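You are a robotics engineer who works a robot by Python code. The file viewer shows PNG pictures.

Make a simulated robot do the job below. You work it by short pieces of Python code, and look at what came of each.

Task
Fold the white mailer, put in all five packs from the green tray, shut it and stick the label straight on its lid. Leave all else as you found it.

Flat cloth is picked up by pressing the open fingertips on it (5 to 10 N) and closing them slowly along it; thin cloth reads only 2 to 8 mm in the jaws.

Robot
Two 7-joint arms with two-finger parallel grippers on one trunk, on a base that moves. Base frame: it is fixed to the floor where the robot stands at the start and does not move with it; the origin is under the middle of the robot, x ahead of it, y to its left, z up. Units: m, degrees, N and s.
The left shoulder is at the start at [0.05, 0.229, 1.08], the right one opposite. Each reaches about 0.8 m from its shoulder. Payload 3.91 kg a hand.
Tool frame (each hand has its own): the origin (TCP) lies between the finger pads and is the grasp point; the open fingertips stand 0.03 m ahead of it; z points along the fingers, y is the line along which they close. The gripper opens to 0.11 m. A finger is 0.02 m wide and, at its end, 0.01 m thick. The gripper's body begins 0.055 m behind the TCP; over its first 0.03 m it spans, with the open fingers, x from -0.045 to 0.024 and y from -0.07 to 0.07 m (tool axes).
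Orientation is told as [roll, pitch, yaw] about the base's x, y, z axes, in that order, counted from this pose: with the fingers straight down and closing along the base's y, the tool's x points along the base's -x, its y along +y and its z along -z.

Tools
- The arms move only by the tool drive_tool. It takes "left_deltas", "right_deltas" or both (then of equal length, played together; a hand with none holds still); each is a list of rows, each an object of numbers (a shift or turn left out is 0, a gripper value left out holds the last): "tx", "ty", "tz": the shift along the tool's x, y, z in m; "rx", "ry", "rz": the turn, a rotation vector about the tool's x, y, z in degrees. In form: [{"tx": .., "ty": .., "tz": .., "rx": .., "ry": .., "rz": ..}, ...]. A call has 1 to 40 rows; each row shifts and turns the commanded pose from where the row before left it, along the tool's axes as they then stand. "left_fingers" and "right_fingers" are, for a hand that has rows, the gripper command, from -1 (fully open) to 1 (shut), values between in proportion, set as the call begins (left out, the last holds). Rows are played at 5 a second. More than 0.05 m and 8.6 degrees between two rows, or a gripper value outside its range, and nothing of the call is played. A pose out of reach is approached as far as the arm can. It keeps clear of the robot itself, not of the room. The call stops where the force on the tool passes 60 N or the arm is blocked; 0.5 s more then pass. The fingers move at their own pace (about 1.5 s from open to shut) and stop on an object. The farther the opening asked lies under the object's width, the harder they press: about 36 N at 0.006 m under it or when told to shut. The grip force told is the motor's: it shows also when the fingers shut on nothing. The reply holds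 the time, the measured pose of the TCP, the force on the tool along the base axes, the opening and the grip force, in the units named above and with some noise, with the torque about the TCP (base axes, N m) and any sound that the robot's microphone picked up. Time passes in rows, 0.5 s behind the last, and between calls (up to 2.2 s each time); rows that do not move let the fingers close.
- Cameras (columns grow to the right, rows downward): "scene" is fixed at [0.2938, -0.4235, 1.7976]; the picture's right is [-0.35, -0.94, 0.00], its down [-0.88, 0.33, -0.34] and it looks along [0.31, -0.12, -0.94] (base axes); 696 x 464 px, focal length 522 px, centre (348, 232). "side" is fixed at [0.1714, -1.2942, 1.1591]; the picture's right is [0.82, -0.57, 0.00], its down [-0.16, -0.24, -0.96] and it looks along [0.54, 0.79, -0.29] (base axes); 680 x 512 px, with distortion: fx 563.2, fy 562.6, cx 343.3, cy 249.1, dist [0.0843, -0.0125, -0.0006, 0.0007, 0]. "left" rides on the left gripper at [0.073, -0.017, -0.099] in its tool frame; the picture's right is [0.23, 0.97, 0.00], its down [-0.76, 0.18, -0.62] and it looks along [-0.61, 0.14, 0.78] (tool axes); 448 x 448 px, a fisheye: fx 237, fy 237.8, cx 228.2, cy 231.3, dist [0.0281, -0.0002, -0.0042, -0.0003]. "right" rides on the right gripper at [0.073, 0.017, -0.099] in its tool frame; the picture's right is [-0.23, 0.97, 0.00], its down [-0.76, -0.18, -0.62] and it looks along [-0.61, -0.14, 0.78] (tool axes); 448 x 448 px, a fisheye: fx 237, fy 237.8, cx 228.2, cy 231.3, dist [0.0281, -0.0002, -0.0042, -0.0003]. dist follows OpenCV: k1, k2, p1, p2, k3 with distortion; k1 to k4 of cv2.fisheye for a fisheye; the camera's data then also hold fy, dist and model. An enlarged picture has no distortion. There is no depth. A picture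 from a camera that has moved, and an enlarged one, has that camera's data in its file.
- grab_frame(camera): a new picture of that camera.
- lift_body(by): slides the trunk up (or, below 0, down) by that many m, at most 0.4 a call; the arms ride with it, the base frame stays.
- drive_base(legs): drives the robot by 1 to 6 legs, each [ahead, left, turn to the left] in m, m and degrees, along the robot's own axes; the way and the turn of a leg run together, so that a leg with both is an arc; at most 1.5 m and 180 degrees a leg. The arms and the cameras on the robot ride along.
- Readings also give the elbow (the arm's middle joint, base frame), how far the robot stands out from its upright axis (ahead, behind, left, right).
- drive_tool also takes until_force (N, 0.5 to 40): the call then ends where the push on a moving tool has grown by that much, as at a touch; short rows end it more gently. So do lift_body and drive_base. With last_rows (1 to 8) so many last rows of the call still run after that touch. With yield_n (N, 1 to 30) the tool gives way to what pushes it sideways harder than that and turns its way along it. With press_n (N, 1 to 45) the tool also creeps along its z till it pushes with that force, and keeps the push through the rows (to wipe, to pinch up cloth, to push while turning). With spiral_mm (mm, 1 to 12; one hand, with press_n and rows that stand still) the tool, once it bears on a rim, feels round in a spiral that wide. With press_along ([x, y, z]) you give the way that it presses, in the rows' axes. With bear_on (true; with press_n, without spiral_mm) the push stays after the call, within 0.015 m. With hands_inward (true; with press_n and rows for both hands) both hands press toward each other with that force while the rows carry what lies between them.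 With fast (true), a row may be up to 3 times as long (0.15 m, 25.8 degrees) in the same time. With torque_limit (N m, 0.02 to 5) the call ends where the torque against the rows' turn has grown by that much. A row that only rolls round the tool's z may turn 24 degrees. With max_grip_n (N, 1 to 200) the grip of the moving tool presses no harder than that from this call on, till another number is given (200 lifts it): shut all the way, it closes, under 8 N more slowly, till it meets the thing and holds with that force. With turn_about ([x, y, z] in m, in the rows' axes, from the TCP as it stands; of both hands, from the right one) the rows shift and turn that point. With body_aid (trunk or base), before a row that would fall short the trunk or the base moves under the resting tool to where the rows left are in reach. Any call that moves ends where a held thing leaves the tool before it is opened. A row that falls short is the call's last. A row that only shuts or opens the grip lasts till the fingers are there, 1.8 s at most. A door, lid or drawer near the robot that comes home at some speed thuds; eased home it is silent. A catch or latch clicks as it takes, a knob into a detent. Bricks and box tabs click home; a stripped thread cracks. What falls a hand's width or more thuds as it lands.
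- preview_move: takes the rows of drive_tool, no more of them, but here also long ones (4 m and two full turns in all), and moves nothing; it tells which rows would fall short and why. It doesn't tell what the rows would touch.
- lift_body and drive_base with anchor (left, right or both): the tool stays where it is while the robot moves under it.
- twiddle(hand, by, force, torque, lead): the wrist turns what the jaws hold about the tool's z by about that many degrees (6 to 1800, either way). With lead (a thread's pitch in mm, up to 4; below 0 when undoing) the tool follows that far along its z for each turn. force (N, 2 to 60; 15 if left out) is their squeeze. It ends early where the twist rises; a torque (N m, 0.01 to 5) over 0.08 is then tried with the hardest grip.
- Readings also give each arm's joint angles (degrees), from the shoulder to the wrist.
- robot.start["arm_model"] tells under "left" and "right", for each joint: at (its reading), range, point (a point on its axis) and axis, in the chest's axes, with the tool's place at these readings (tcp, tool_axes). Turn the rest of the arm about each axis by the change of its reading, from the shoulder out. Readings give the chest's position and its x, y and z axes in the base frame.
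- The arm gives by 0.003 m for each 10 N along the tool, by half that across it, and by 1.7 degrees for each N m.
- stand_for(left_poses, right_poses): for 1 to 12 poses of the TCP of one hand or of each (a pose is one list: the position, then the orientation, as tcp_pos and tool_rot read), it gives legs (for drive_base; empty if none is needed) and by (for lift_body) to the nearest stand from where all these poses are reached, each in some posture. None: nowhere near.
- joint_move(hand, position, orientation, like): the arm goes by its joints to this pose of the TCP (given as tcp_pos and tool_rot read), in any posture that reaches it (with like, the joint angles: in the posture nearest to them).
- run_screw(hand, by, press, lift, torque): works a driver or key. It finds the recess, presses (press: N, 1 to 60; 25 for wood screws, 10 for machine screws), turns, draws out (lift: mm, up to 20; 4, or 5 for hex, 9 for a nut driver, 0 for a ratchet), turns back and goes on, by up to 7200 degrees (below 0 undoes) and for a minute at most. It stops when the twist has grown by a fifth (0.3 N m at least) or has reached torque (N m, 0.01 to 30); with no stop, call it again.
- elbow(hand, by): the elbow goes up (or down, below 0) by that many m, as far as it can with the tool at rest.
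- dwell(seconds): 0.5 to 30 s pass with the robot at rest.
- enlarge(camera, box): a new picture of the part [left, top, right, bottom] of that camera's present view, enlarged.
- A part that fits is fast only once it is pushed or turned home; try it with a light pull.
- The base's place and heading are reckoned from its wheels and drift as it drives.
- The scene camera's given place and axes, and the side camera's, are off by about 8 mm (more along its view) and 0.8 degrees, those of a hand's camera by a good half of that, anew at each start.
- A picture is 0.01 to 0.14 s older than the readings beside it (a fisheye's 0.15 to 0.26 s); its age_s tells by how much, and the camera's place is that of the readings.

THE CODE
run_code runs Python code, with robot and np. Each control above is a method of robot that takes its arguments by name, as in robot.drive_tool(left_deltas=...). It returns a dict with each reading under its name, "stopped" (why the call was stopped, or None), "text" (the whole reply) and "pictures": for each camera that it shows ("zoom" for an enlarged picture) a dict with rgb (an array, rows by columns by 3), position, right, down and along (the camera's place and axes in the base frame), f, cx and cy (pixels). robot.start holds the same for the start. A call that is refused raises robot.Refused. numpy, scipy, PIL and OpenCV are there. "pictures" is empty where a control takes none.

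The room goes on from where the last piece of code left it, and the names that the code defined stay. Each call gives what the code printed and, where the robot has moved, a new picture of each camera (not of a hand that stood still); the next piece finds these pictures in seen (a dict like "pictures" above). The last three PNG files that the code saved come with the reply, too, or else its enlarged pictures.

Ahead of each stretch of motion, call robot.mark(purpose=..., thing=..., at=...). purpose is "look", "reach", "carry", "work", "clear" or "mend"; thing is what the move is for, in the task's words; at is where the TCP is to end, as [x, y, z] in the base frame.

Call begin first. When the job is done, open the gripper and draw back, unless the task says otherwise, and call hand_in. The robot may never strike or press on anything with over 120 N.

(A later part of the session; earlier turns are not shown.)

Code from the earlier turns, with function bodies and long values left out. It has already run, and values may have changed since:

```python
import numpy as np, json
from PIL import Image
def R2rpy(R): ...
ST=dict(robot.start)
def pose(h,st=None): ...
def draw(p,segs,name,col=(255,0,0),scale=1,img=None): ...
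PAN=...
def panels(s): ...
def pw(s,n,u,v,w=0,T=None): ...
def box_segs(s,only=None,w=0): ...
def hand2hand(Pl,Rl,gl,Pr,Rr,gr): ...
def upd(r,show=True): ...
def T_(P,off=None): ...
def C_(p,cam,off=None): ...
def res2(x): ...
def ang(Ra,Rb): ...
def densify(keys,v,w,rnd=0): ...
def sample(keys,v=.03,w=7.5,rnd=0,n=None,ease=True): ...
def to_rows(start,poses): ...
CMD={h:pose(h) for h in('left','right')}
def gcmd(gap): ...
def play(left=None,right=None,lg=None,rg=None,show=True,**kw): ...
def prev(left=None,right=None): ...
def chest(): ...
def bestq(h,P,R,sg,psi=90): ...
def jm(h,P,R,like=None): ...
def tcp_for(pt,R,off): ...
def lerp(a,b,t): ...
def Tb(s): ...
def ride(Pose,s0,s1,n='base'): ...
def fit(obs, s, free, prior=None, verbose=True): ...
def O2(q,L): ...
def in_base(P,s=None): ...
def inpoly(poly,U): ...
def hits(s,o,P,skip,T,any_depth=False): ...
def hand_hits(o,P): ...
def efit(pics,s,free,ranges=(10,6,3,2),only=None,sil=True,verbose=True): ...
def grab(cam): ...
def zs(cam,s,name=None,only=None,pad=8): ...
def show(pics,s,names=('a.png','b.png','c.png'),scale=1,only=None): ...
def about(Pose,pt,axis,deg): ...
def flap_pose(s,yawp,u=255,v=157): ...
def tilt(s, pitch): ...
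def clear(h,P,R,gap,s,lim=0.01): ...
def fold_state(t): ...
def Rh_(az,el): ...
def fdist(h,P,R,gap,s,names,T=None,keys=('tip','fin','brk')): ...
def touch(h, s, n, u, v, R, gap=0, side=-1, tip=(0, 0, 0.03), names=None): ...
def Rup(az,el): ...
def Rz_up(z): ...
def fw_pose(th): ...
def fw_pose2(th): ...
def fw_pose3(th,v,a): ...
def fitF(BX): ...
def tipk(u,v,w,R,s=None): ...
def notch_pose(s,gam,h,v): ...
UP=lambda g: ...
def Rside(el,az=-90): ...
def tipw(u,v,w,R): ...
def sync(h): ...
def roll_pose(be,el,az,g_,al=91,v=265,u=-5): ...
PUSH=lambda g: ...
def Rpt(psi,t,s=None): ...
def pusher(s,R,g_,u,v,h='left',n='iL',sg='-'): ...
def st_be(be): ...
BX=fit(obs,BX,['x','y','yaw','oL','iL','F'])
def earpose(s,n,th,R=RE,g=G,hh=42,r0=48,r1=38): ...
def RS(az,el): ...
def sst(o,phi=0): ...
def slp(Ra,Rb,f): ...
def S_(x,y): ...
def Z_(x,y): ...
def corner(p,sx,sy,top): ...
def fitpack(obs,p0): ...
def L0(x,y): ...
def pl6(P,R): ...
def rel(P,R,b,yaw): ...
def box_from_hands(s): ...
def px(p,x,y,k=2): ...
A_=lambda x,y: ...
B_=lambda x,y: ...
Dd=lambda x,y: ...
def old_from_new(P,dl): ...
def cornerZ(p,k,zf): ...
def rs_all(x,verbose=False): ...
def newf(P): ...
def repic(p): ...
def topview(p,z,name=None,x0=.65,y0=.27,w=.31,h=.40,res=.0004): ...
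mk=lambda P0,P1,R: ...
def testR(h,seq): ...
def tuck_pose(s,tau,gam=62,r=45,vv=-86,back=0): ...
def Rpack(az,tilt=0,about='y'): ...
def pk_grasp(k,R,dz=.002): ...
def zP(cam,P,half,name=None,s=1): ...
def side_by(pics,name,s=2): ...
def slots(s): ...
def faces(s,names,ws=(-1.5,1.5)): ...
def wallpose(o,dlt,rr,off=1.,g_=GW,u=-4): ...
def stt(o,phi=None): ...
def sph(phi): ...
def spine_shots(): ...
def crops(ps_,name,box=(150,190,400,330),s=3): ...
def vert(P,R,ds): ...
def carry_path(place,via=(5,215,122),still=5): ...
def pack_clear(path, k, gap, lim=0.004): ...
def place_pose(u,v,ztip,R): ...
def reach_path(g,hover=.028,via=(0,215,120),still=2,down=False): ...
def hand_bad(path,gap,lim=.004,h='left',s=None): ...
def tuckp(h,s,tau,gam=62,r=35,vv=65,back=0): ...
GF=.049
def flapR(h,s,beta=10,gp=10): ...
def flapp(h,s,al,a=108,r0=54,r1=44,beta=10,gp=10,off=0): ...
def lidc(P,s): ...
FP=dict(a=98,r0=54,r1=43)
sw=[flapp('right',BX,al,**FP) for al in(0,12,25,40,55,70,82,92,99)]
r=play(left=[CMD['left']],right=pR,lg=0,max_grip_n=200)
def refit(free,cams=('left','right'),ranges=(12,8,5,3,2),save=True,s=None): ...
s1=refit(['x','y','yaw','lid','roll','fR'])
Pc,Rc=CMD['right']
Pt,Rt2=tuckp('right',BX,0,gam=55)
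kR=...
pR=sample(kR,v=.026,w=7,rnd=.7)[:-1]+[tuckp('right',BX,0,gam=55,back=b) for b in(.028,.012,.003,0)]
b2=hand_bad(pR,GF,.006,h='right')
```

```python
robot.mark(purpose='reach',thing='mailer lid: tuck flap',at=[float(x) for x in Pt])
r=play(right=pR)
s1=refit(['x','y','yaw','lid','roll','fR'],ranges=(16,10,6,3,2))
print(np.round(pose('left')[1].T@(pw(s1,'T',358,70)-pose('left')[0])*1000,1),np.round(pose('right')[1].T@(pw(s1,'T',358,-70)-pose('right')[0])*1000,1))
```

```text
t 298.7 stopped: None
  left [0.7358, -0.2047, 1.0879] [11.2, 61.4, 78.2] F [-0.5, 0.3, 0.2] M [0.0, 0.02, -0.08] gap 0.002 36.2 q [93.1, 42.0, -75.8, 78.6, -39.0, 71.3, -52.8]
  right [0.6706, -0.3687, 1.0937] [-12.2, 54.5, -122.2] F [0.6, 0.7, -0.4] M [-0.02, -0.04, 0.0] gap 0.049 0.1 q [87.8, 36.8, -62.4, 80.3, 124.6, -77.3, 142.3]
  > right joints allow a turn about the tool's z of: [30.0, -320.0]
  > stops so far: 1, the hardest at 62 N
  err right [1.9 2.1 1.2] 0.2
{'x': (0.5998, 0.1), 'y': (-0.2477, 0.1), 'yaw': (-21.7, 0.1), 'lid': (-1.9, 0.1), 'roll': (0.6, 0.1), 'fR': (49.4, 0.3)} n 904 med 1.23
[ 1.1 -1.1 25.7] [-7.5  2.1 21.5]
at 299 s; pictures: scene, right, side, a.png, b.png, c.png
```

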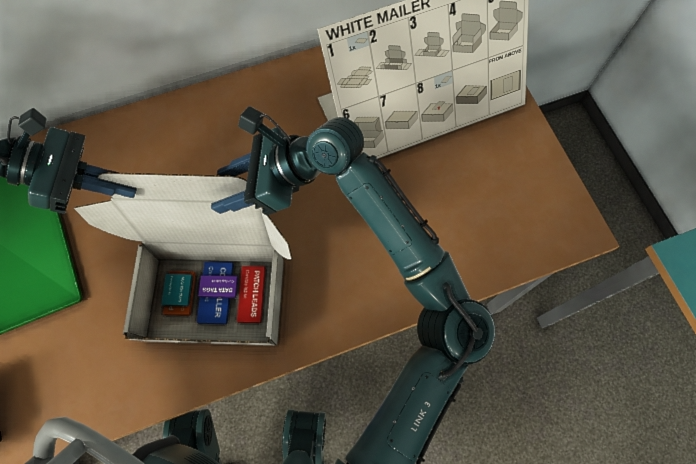

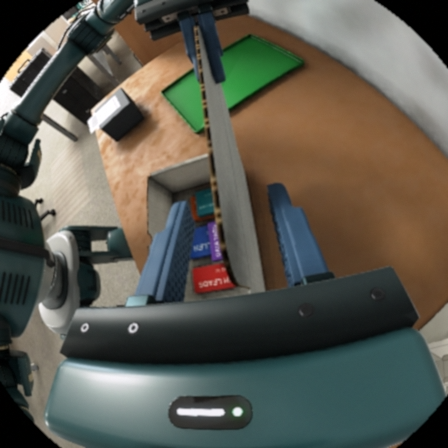

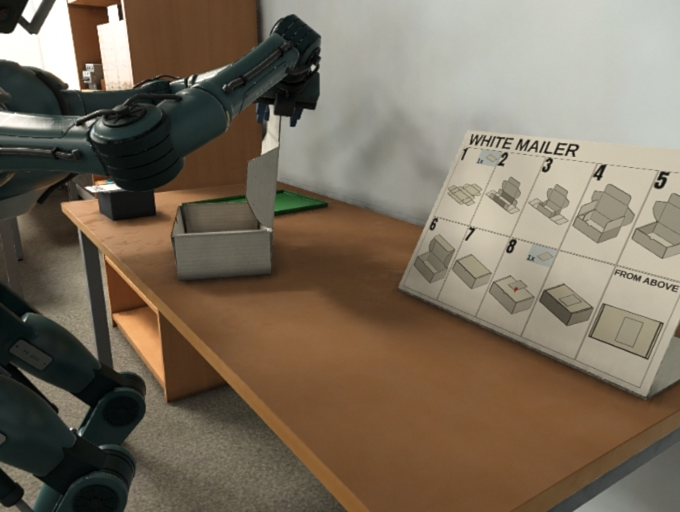

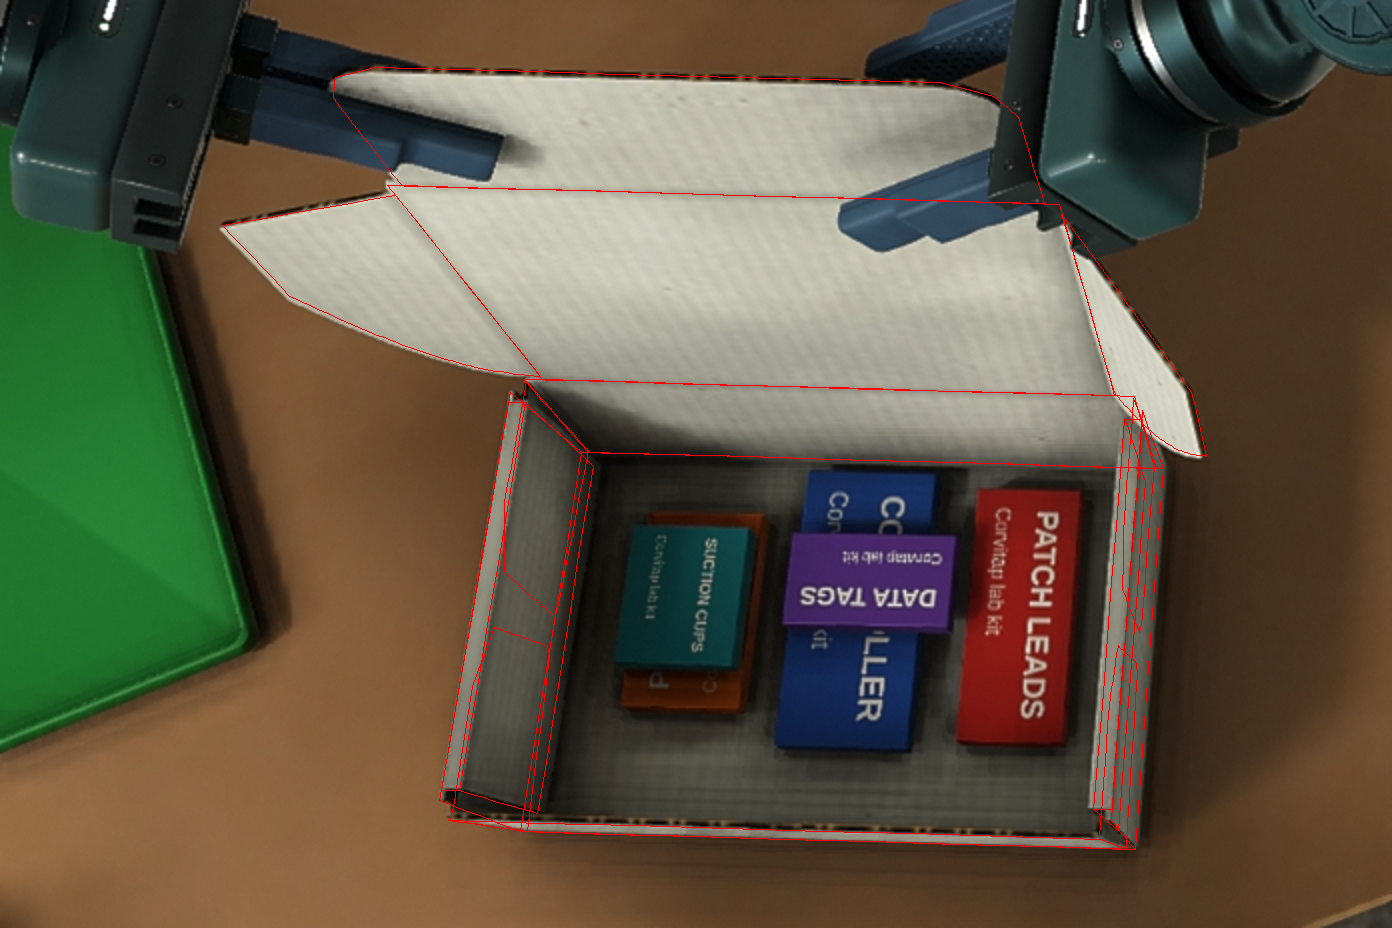

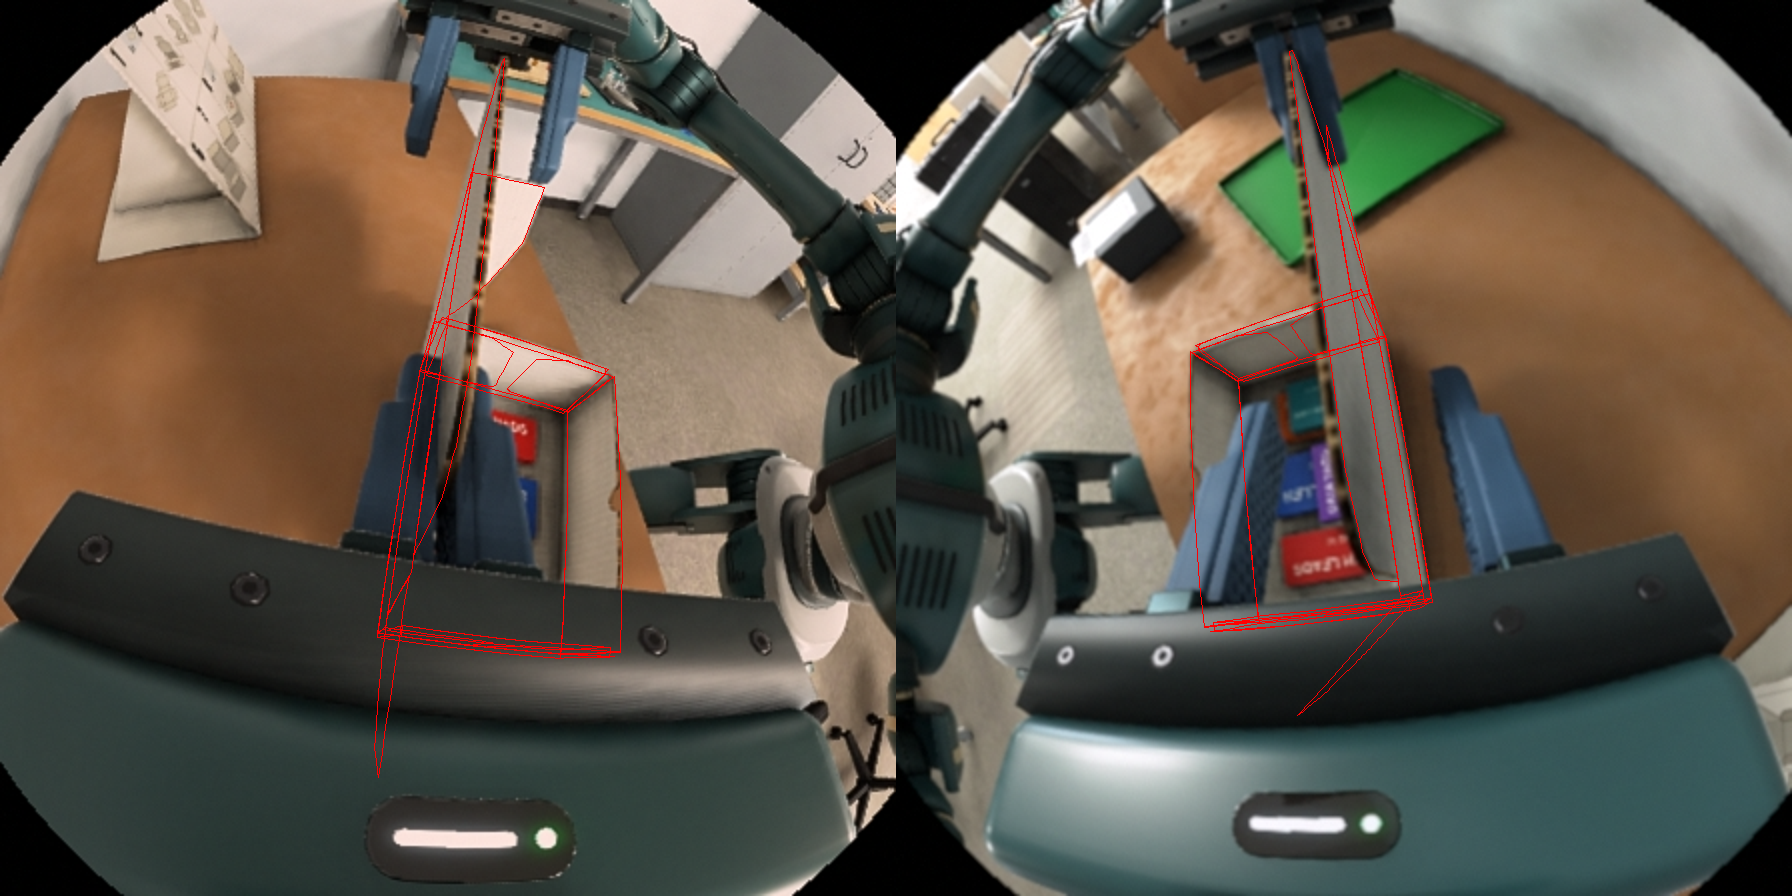

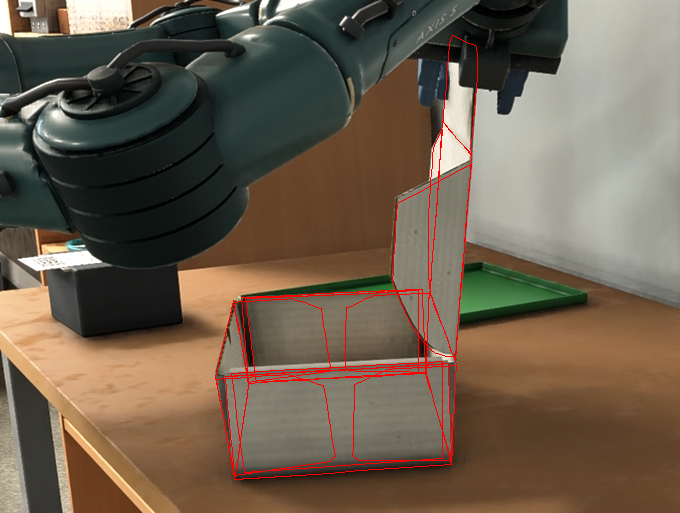

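```python
import inspect
s2=dict(s1); s2['roll']=0
s2=refit(['x','y','yaw','lid','fR'],s=s2)
print(s2)
```

```text
{'x': (0.5997, 0.1), 'y': (-0.2479, 0.2), 'yaw': (-21.9, 0.0), 'lid': (-1.9, 0.1), 'fR': (48.3, 0.3)} n 891 med 0.98
{'x': 0.5997137907477876, 'y': -0.24791849792929296, 'z': 0.8019, 'yaw': -21.888403895901266, 'F': 85, 'pitch': 0, 'B': 85.50795500995804, 'lid': -1.9239196883343195, 'oL': 89.5, 'oR': 89.3, 'T': 0, 'fL': 0, 'fR': 48.295547332431255, 'eBR': 90, 'eFR': 90, 'eFL': 90, 'roll': 0, 'eBL': 90, 'sL': 88, 'iL': 92, 'sR': 90, 'iR': 90}
at 299 s; pictures: a.png, b.png, c.png
```

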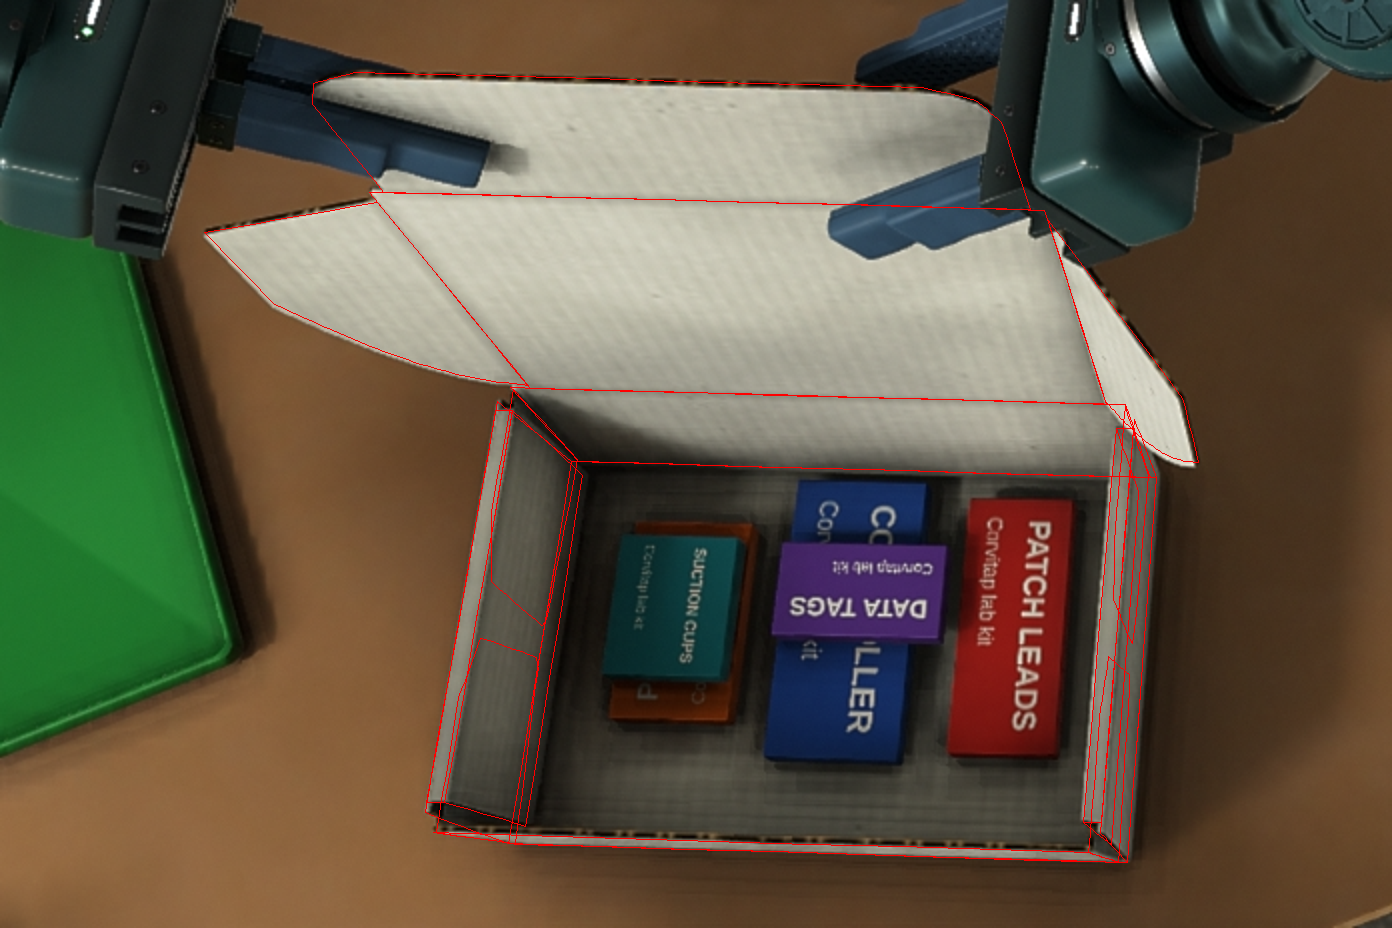

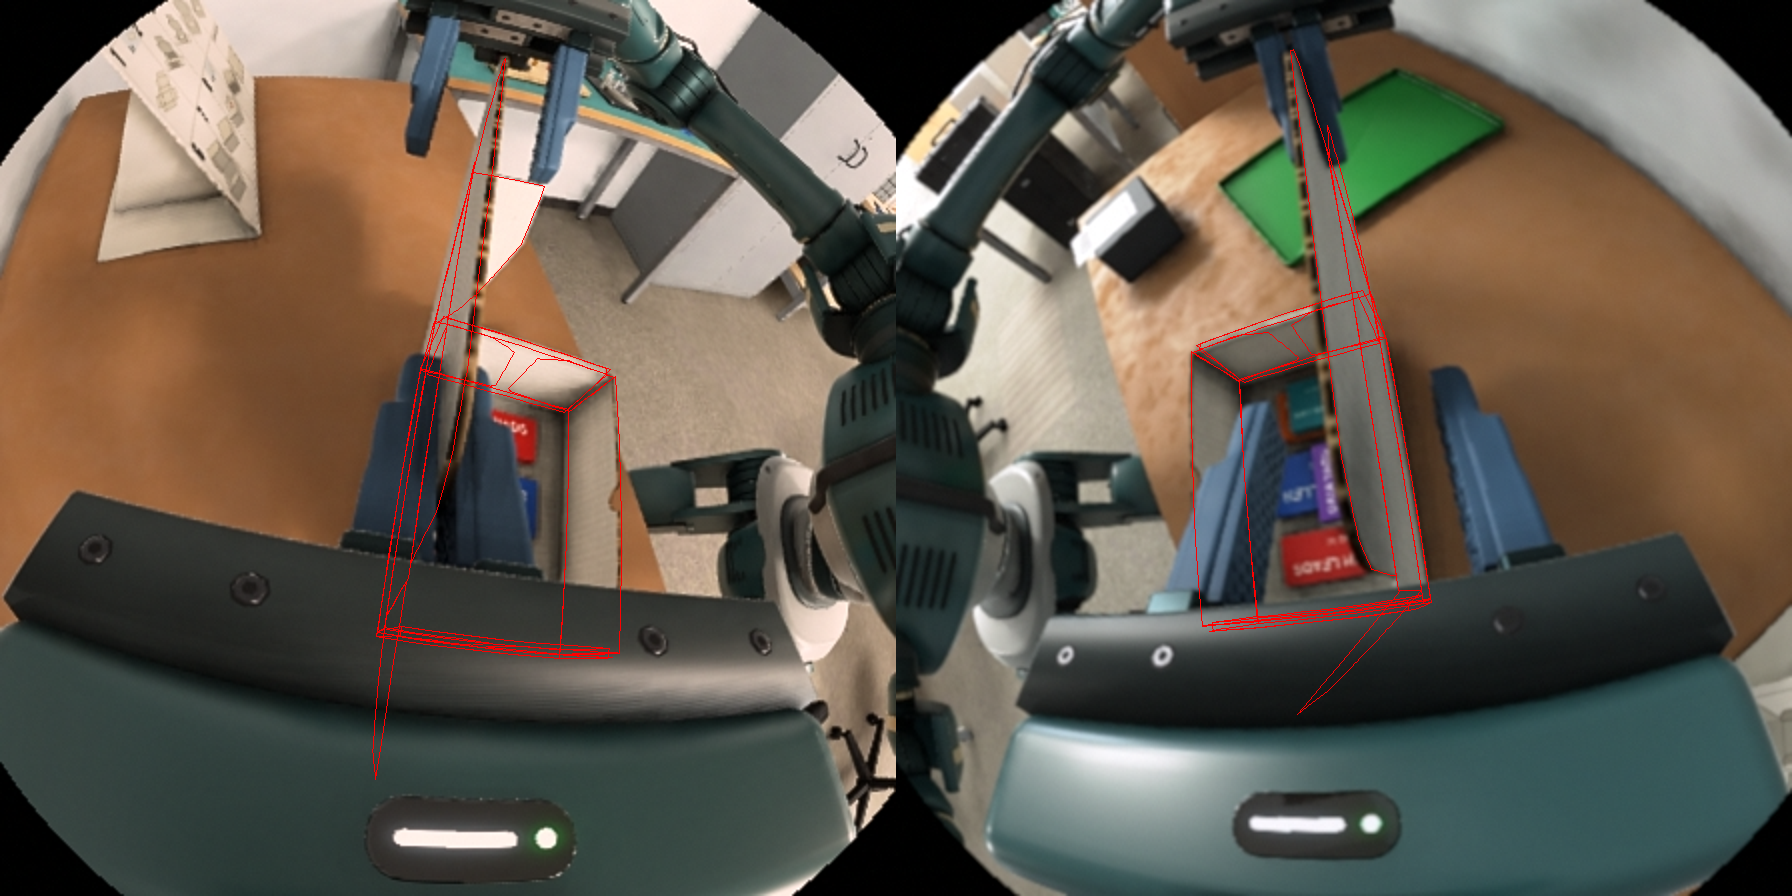

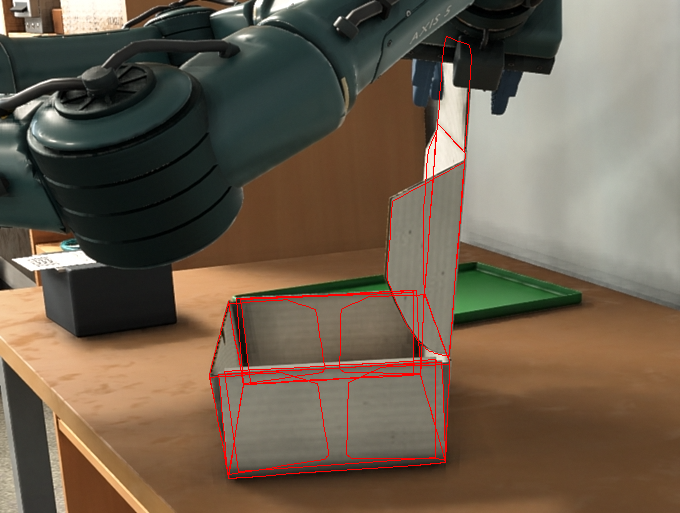

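```python
BX.update(s2)
Pl,Rl=pose('left');Pr,Rr=pose('right')
Tt=panels(BX)['T']
for h,(P,R) in (('L',(Pl,Rl)),('R',(Pr,Rr))):
    tip=P+R[:,2]*.02
    print(h,'tip in tuck frame',np.round(Tt[0].T@(tip-Tt[1])*1000,1),'y·n',np.round(Tt[0].T@R[:,1],3))
print('R tip rel. to left pinch plane', (Pr+Rr[:,2]*.02-Pl)@Rl[:,1]*1000)
print({k:ST[k] for k in ST if 'force' in k or 'open' in k})
print(CMD['left'][0],CMD['right'][0])
Pt,Rt_=tuckp('right',BX,0,gam=55);print(Pt,Pt-Pr,ang(Rt_,Rr))
for al in (0,20,40,60,80,90,99):
    P,R=flapp('left',BX,al,**FP);t=dict(BX);t['fL']=al
    print(al,np.round(P,4),np.round(R2rpy(R),1),lidc(P,BX),hand2hand(P,R,GF,Pt,Rt_,0.003),clear('left',P,R,GF,t,.004))
print(PAN['fL'][3]);print(PAN['T'][3])
```

```text
L tip in tuck frame [360.4  73.2   1.5] y·n [-0.019 -0.004  1.   ]
R tip in tuck frame [364.3 -69.2   1.8] y·n [-0.011 -0.006 -1.   ]
R tip rel. to left pinch plane 0.7807063920989554
{'left_contact_force': [-0.5, 0.3, 0.2], 'left_grip_force': 36.2, 'right_contact_force': [0.6, 0.7, -0.4], 'right_grip_force': 0.1, 'left_mean force': [0.41, 3.29, -0.02], 'right_mean force': [-1.38, -2.13, 1.45]}
[ 0.7365 -0.2046  1.0903] [ 0.6687 -0.3708  1.0925]
[ 0.6707 -0.373   1.093 ] [ 0.0001 -0.0043 -0.0007] 0.728873286051997
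0 [ 0.8031 -0.1204  0.9811] [35.6 79.1 93.2] [103.2 194.1 -41. ] (243, ('tip-', 'tip+')) {'tip+/fL': 0.2}
20 [ 0.7853 -0.116   0.9832] [35.6 79.1 93.2] [103.2 191.6 -22.7] (237, ('tip-', 'tip+')) {'tip+/fL': 0.0}
40 [ 0.767  -0.1178  0.985 ] [35.6 79.1 93.2] [103.2 183.1  -6.3] (227, ('tip-', 'tip+')) {'tip+/fL': 0.1}
60 [ 0.7502 -0.1258  0.9864] [35.6 79.1 93.2] [103.2 169.4   6.3] (214, ('tip-', 'tip+')) {'tip+/fL': 0.1}
80 [ 0.7374 -0.1386  0.9872] [35.6 79.1 93.2] [103.2 152.7  13.5] (199, ('tip-', 'tip+')) {'tip-/lid': 3.7, 'tip+/fL': 0.2, 'tip-/fL': 3.8}
90 [ 0.7332 -0.1453  0.9874] [35.6 79.1 93.2] [103.2 145.   14.9] (192, ('tip-', 'tip+')) {'tip-/lid': 2.4, 'tip+/fL': 0.2, 'tip-/fL': 3.5}
99 [ 0.7318 -0.152   0.9872] [35.6 79.1 93.2] [103.2 138.2  13.7] (186, ('tip-', 'tip+')) {'tip-/lid': 3.5, 'tip+/fL': 0.2}
[(167, 117), (316, 117), (290, 190), (234, 190), (214, 178), (197, 166), (184, 154), (174, 141), (169, 128)]
[(323, -112), (380, -112), (393, -106), (400, -90), (400, 90), (393, 106), (380, 112), (323, 112)]
at 299 s; pictures: none, as the robot has not moved
```

```python
def lidP(a,v,w,s=None): return pw(s or BX,'lid',164+a,v,w)
P0,R0_=CMD['left']
Pe,Re=flapp('left',BX,0,off=.007,**FP)
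k1=(P0-R0_[:,2]*.066,R0_)
print(lidc(P0,BX),lidc(k1[0],BX),lidc(Pe,BX))
k2=(lidP(228,185,-44),slp(R0_,Re,.45))
keys=[(P0,R0_),k1,k2,(Pe,Re)]
pathL=sample(keys,v=.03,w=7.5,rnd=.02)
print(len(pathL));
fine=sample(keys,rnd=.02,n=40)
print(hand_bad(fine,GF,.006,'left'))
sweep=[flapp('left',BX,al,**FP) for al in (0,8,18,29,40,51,62,73,83,92,99)]
prev(left=pathL+sweep)
```

```text
[208.3  91.2   1.4] [239.2 149.5   2.1] [103.2 194.1 -48. ]
10
[]
every row is in reach
at 299 s; pictures: scene, side
```

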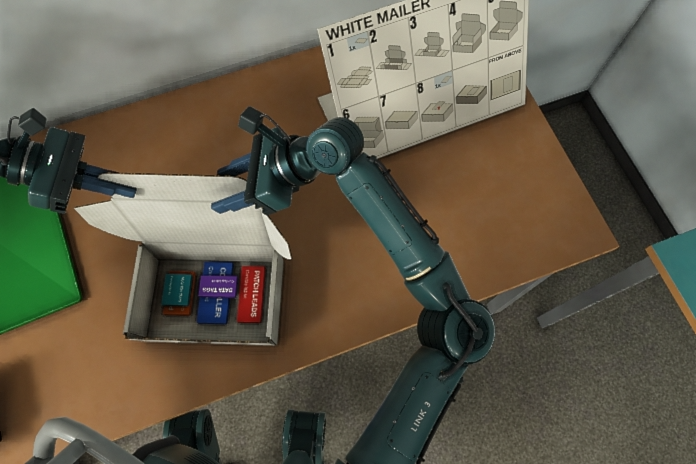

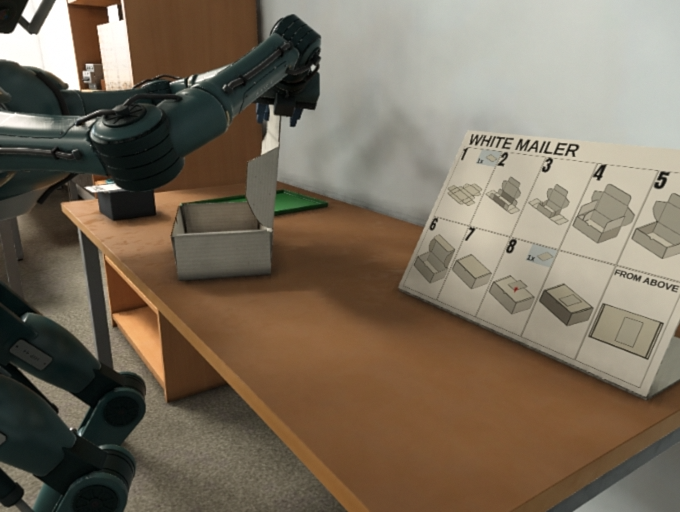

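```python
robot.mark(purpose='reach',thing='left lid flap of the mailer (right hand takes over the tuck)',at=[round(float(x),3) for x in Pe])
Pc,Rc=CMD['right'];rp=[(Pc+Rc[:,1]*.001,Rc)]
r=play(left=[CMD['left']]+pathL,right=rp,lg=GF,rg=0,max_grip_n=200)
s2=refit(['x','y','yaw','lid','fR'])
print(lidc(pose('left')[0],s2),lidc(CMD['left'][0],s2))
```

```text
t 302.0 stopped: None
  left [0.8102, -0.1228, 0.9797] [35.6, 79.0, 93.3] F [-0.1, 0.1, 0.4] M [0.02, 0.0, -0.01] gap 0.0489 0.0 q [74.6, 36.1, -68.1, 44.4, -26.6, 96.4, -84.8]
  right [0.6715, -0.3687, 1.0937] [-12.1, 54.7, -122.0] F [0.5, 0.0, 0.5] M [-0.21, 0.04, 0.08] gap 0.0021 35.6 q [87.5, 36.7, -62.5, 80.1, 124.5, -77.2, 141.8]
  > left joints allow a turn about the tool's z of: [90.0, -270.0]
  > right joints allow a turn about the tool's z of: [30.0, -320.0]
  > stops so far: 1, the hardest at 62 N
  err left [ 0.7  0.2 -0.6] 0.2
  err right [1.8 2.4 1.3] 0.2
{'x': (0.6004, 0.1), 'y': (-0.2477, 0.1), 'yaw': (-22.1, 0.0), 'lid': (-2.1, 0.0), 'fR': (49.3, 0.4)} n 908 med 0.96
[102.6 194.6 -47.2] [103.2 194.1 -46.6]
at 302 s; pictures: scene, right, left, side, a.png, b.png, c.png
```

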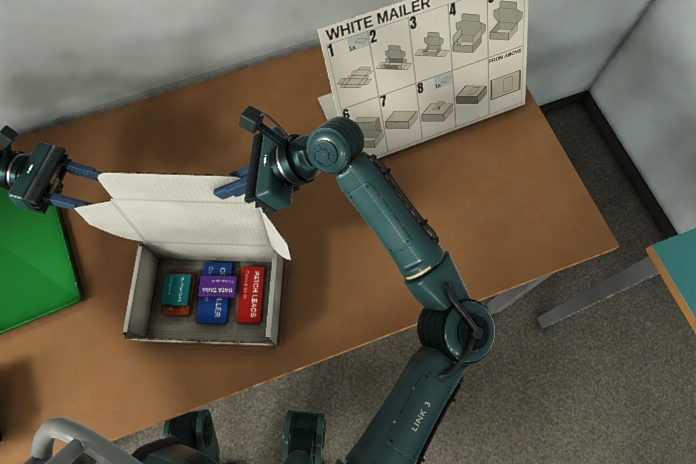

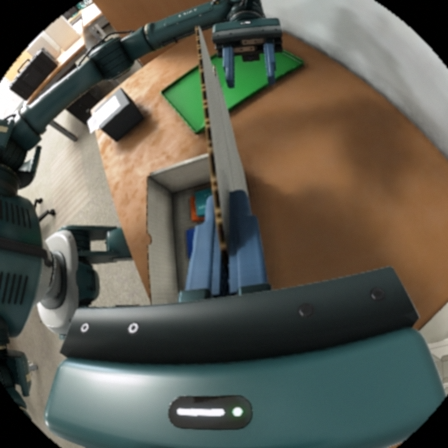

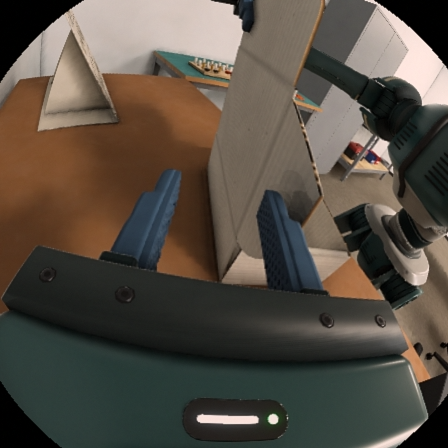

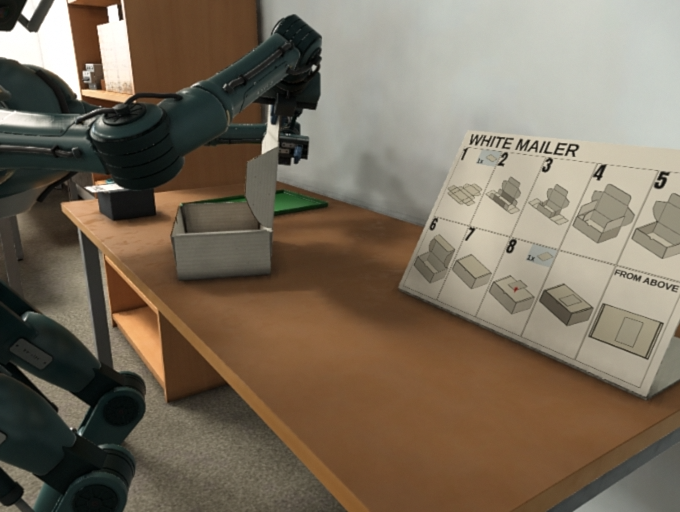

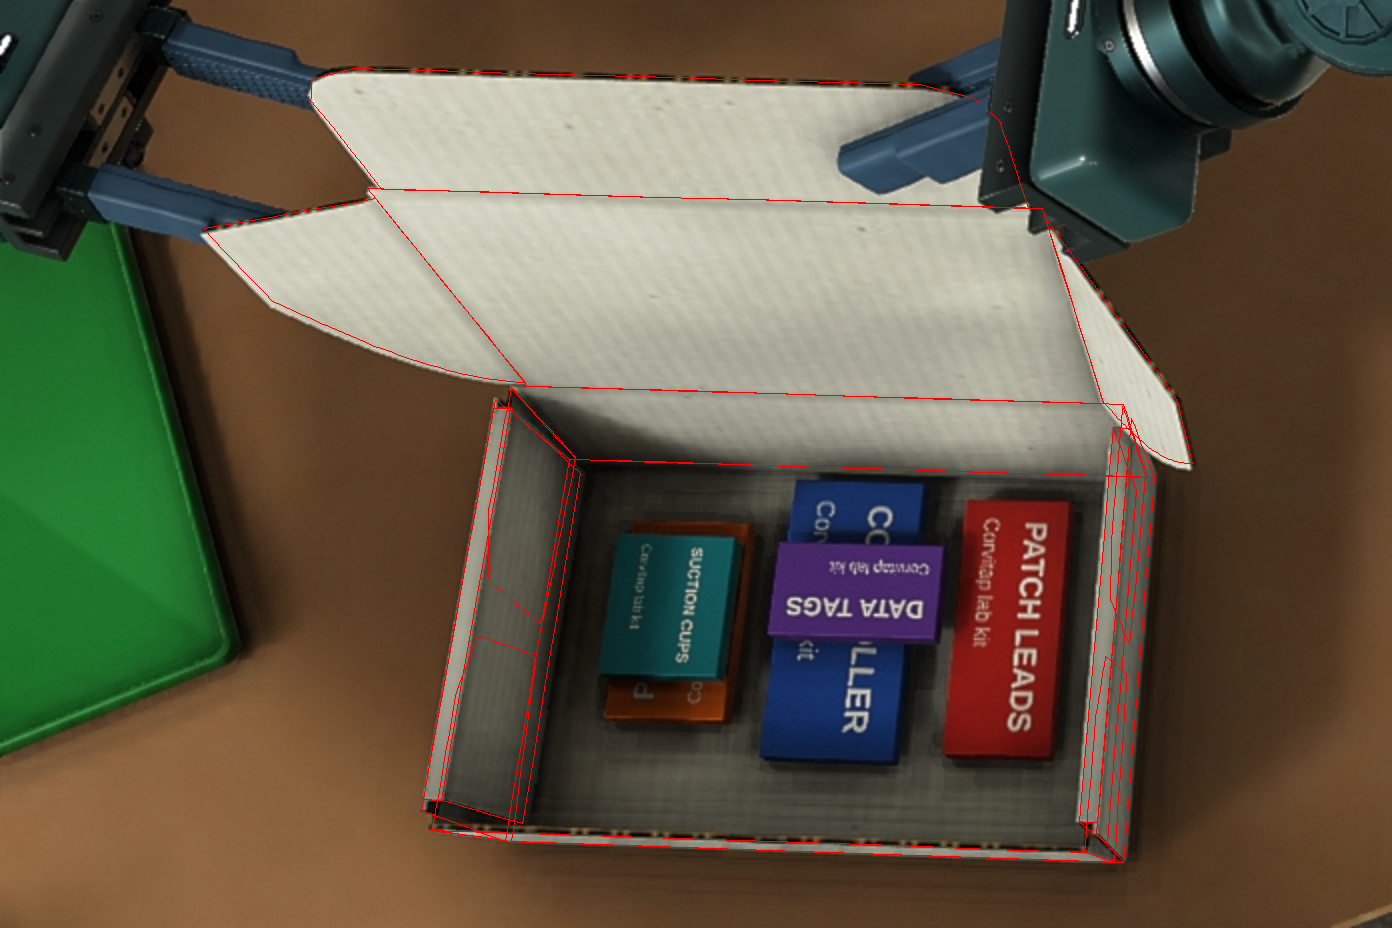

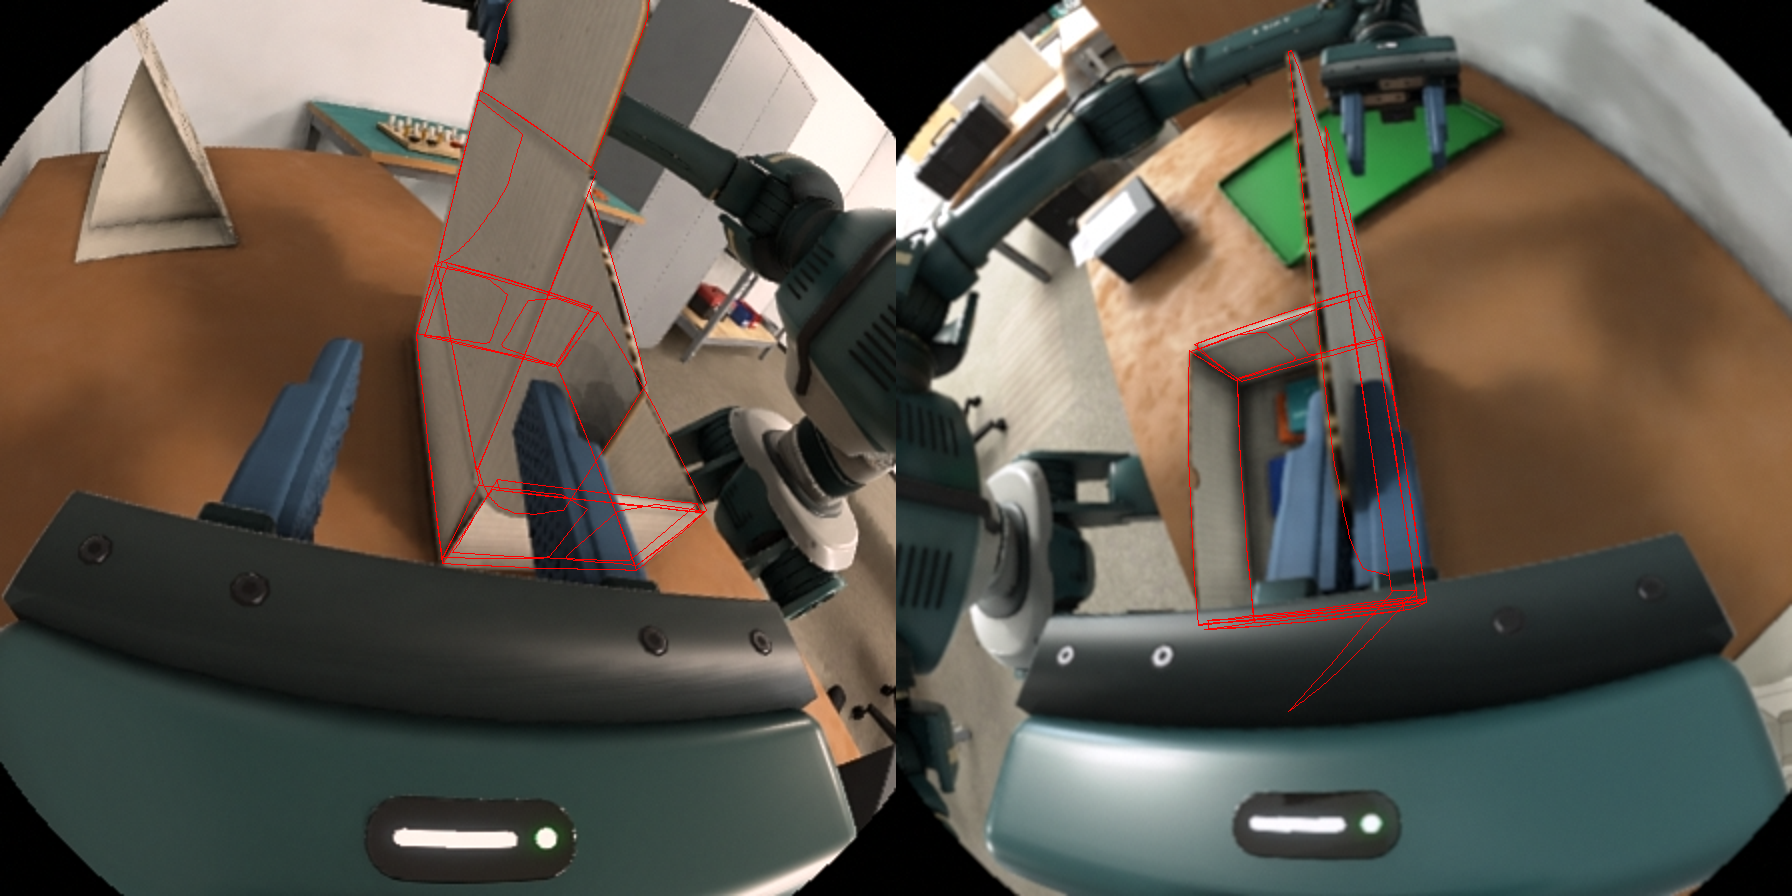

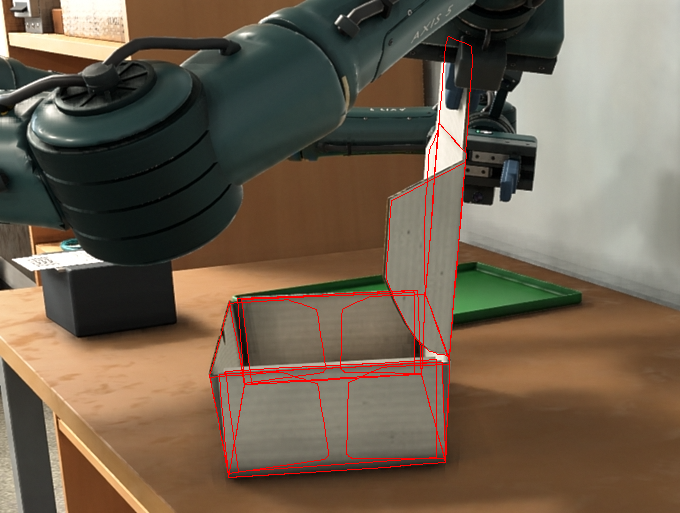

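```python
BX.update(s2)
sweep=[flapp('left',BX,al,**FP) for al in (0,9,19,30,41,52,63,74,84,92,98)]
robot.mark(purpose='work',thing='left lid flap of the mailer (fold in)',at=[round(float(x),3) for x in sweep[-1][0]])
r=play(left=sweep)
t=dict(BX);t['fL']=98
s2=refit(['x','y','yaw','lid','fL'],s=t)
print(lidc(pose('left')[0],s2),lidc(CMD['left'][0],s2))
```

```text
t 304.7 stopped: None
  left [0.732, -0.1513, 0.9869] [35.3, 79.2, 92.7] F [0.8, 1.8, -0.4] M [0.02, 0.0, -0.07] gap 0.0489 0.3 q [68.4, 46.9, -66.1, 76.0, -26.0, 78.1, -77.8]
  right [0.6714, -0.3715, 1.0924] [-12.0, 54.4, -121.6] F [-1.2, -2.5, 0.2] M [0.0, 0.04, 0.27] gap 0.0021 35.9 q [87.4, 36.7, -62.4, 79.9, 124.6, -77.6, 141.4]
  > left joints allow a turn about the tool's z of: [110.0, -280.0]
  > stops so far: 1, the hardest at 62 N
  err left [ 0.3  0.3 -0.5] 0.3
{'x': (0.5947, 0.1), 'y': (-0.248, 0.1), 'yaw': (-21.7, 0.1), 'lid': (-3.2, 0.1), 'fL': (94.2, 0.3)} n 801 med 0.88
[103.2 140.6  11. ] [103.7 140.2  11.2]
at 305 s; pictures: scene, left, side, a.png, b.png, c.png
```

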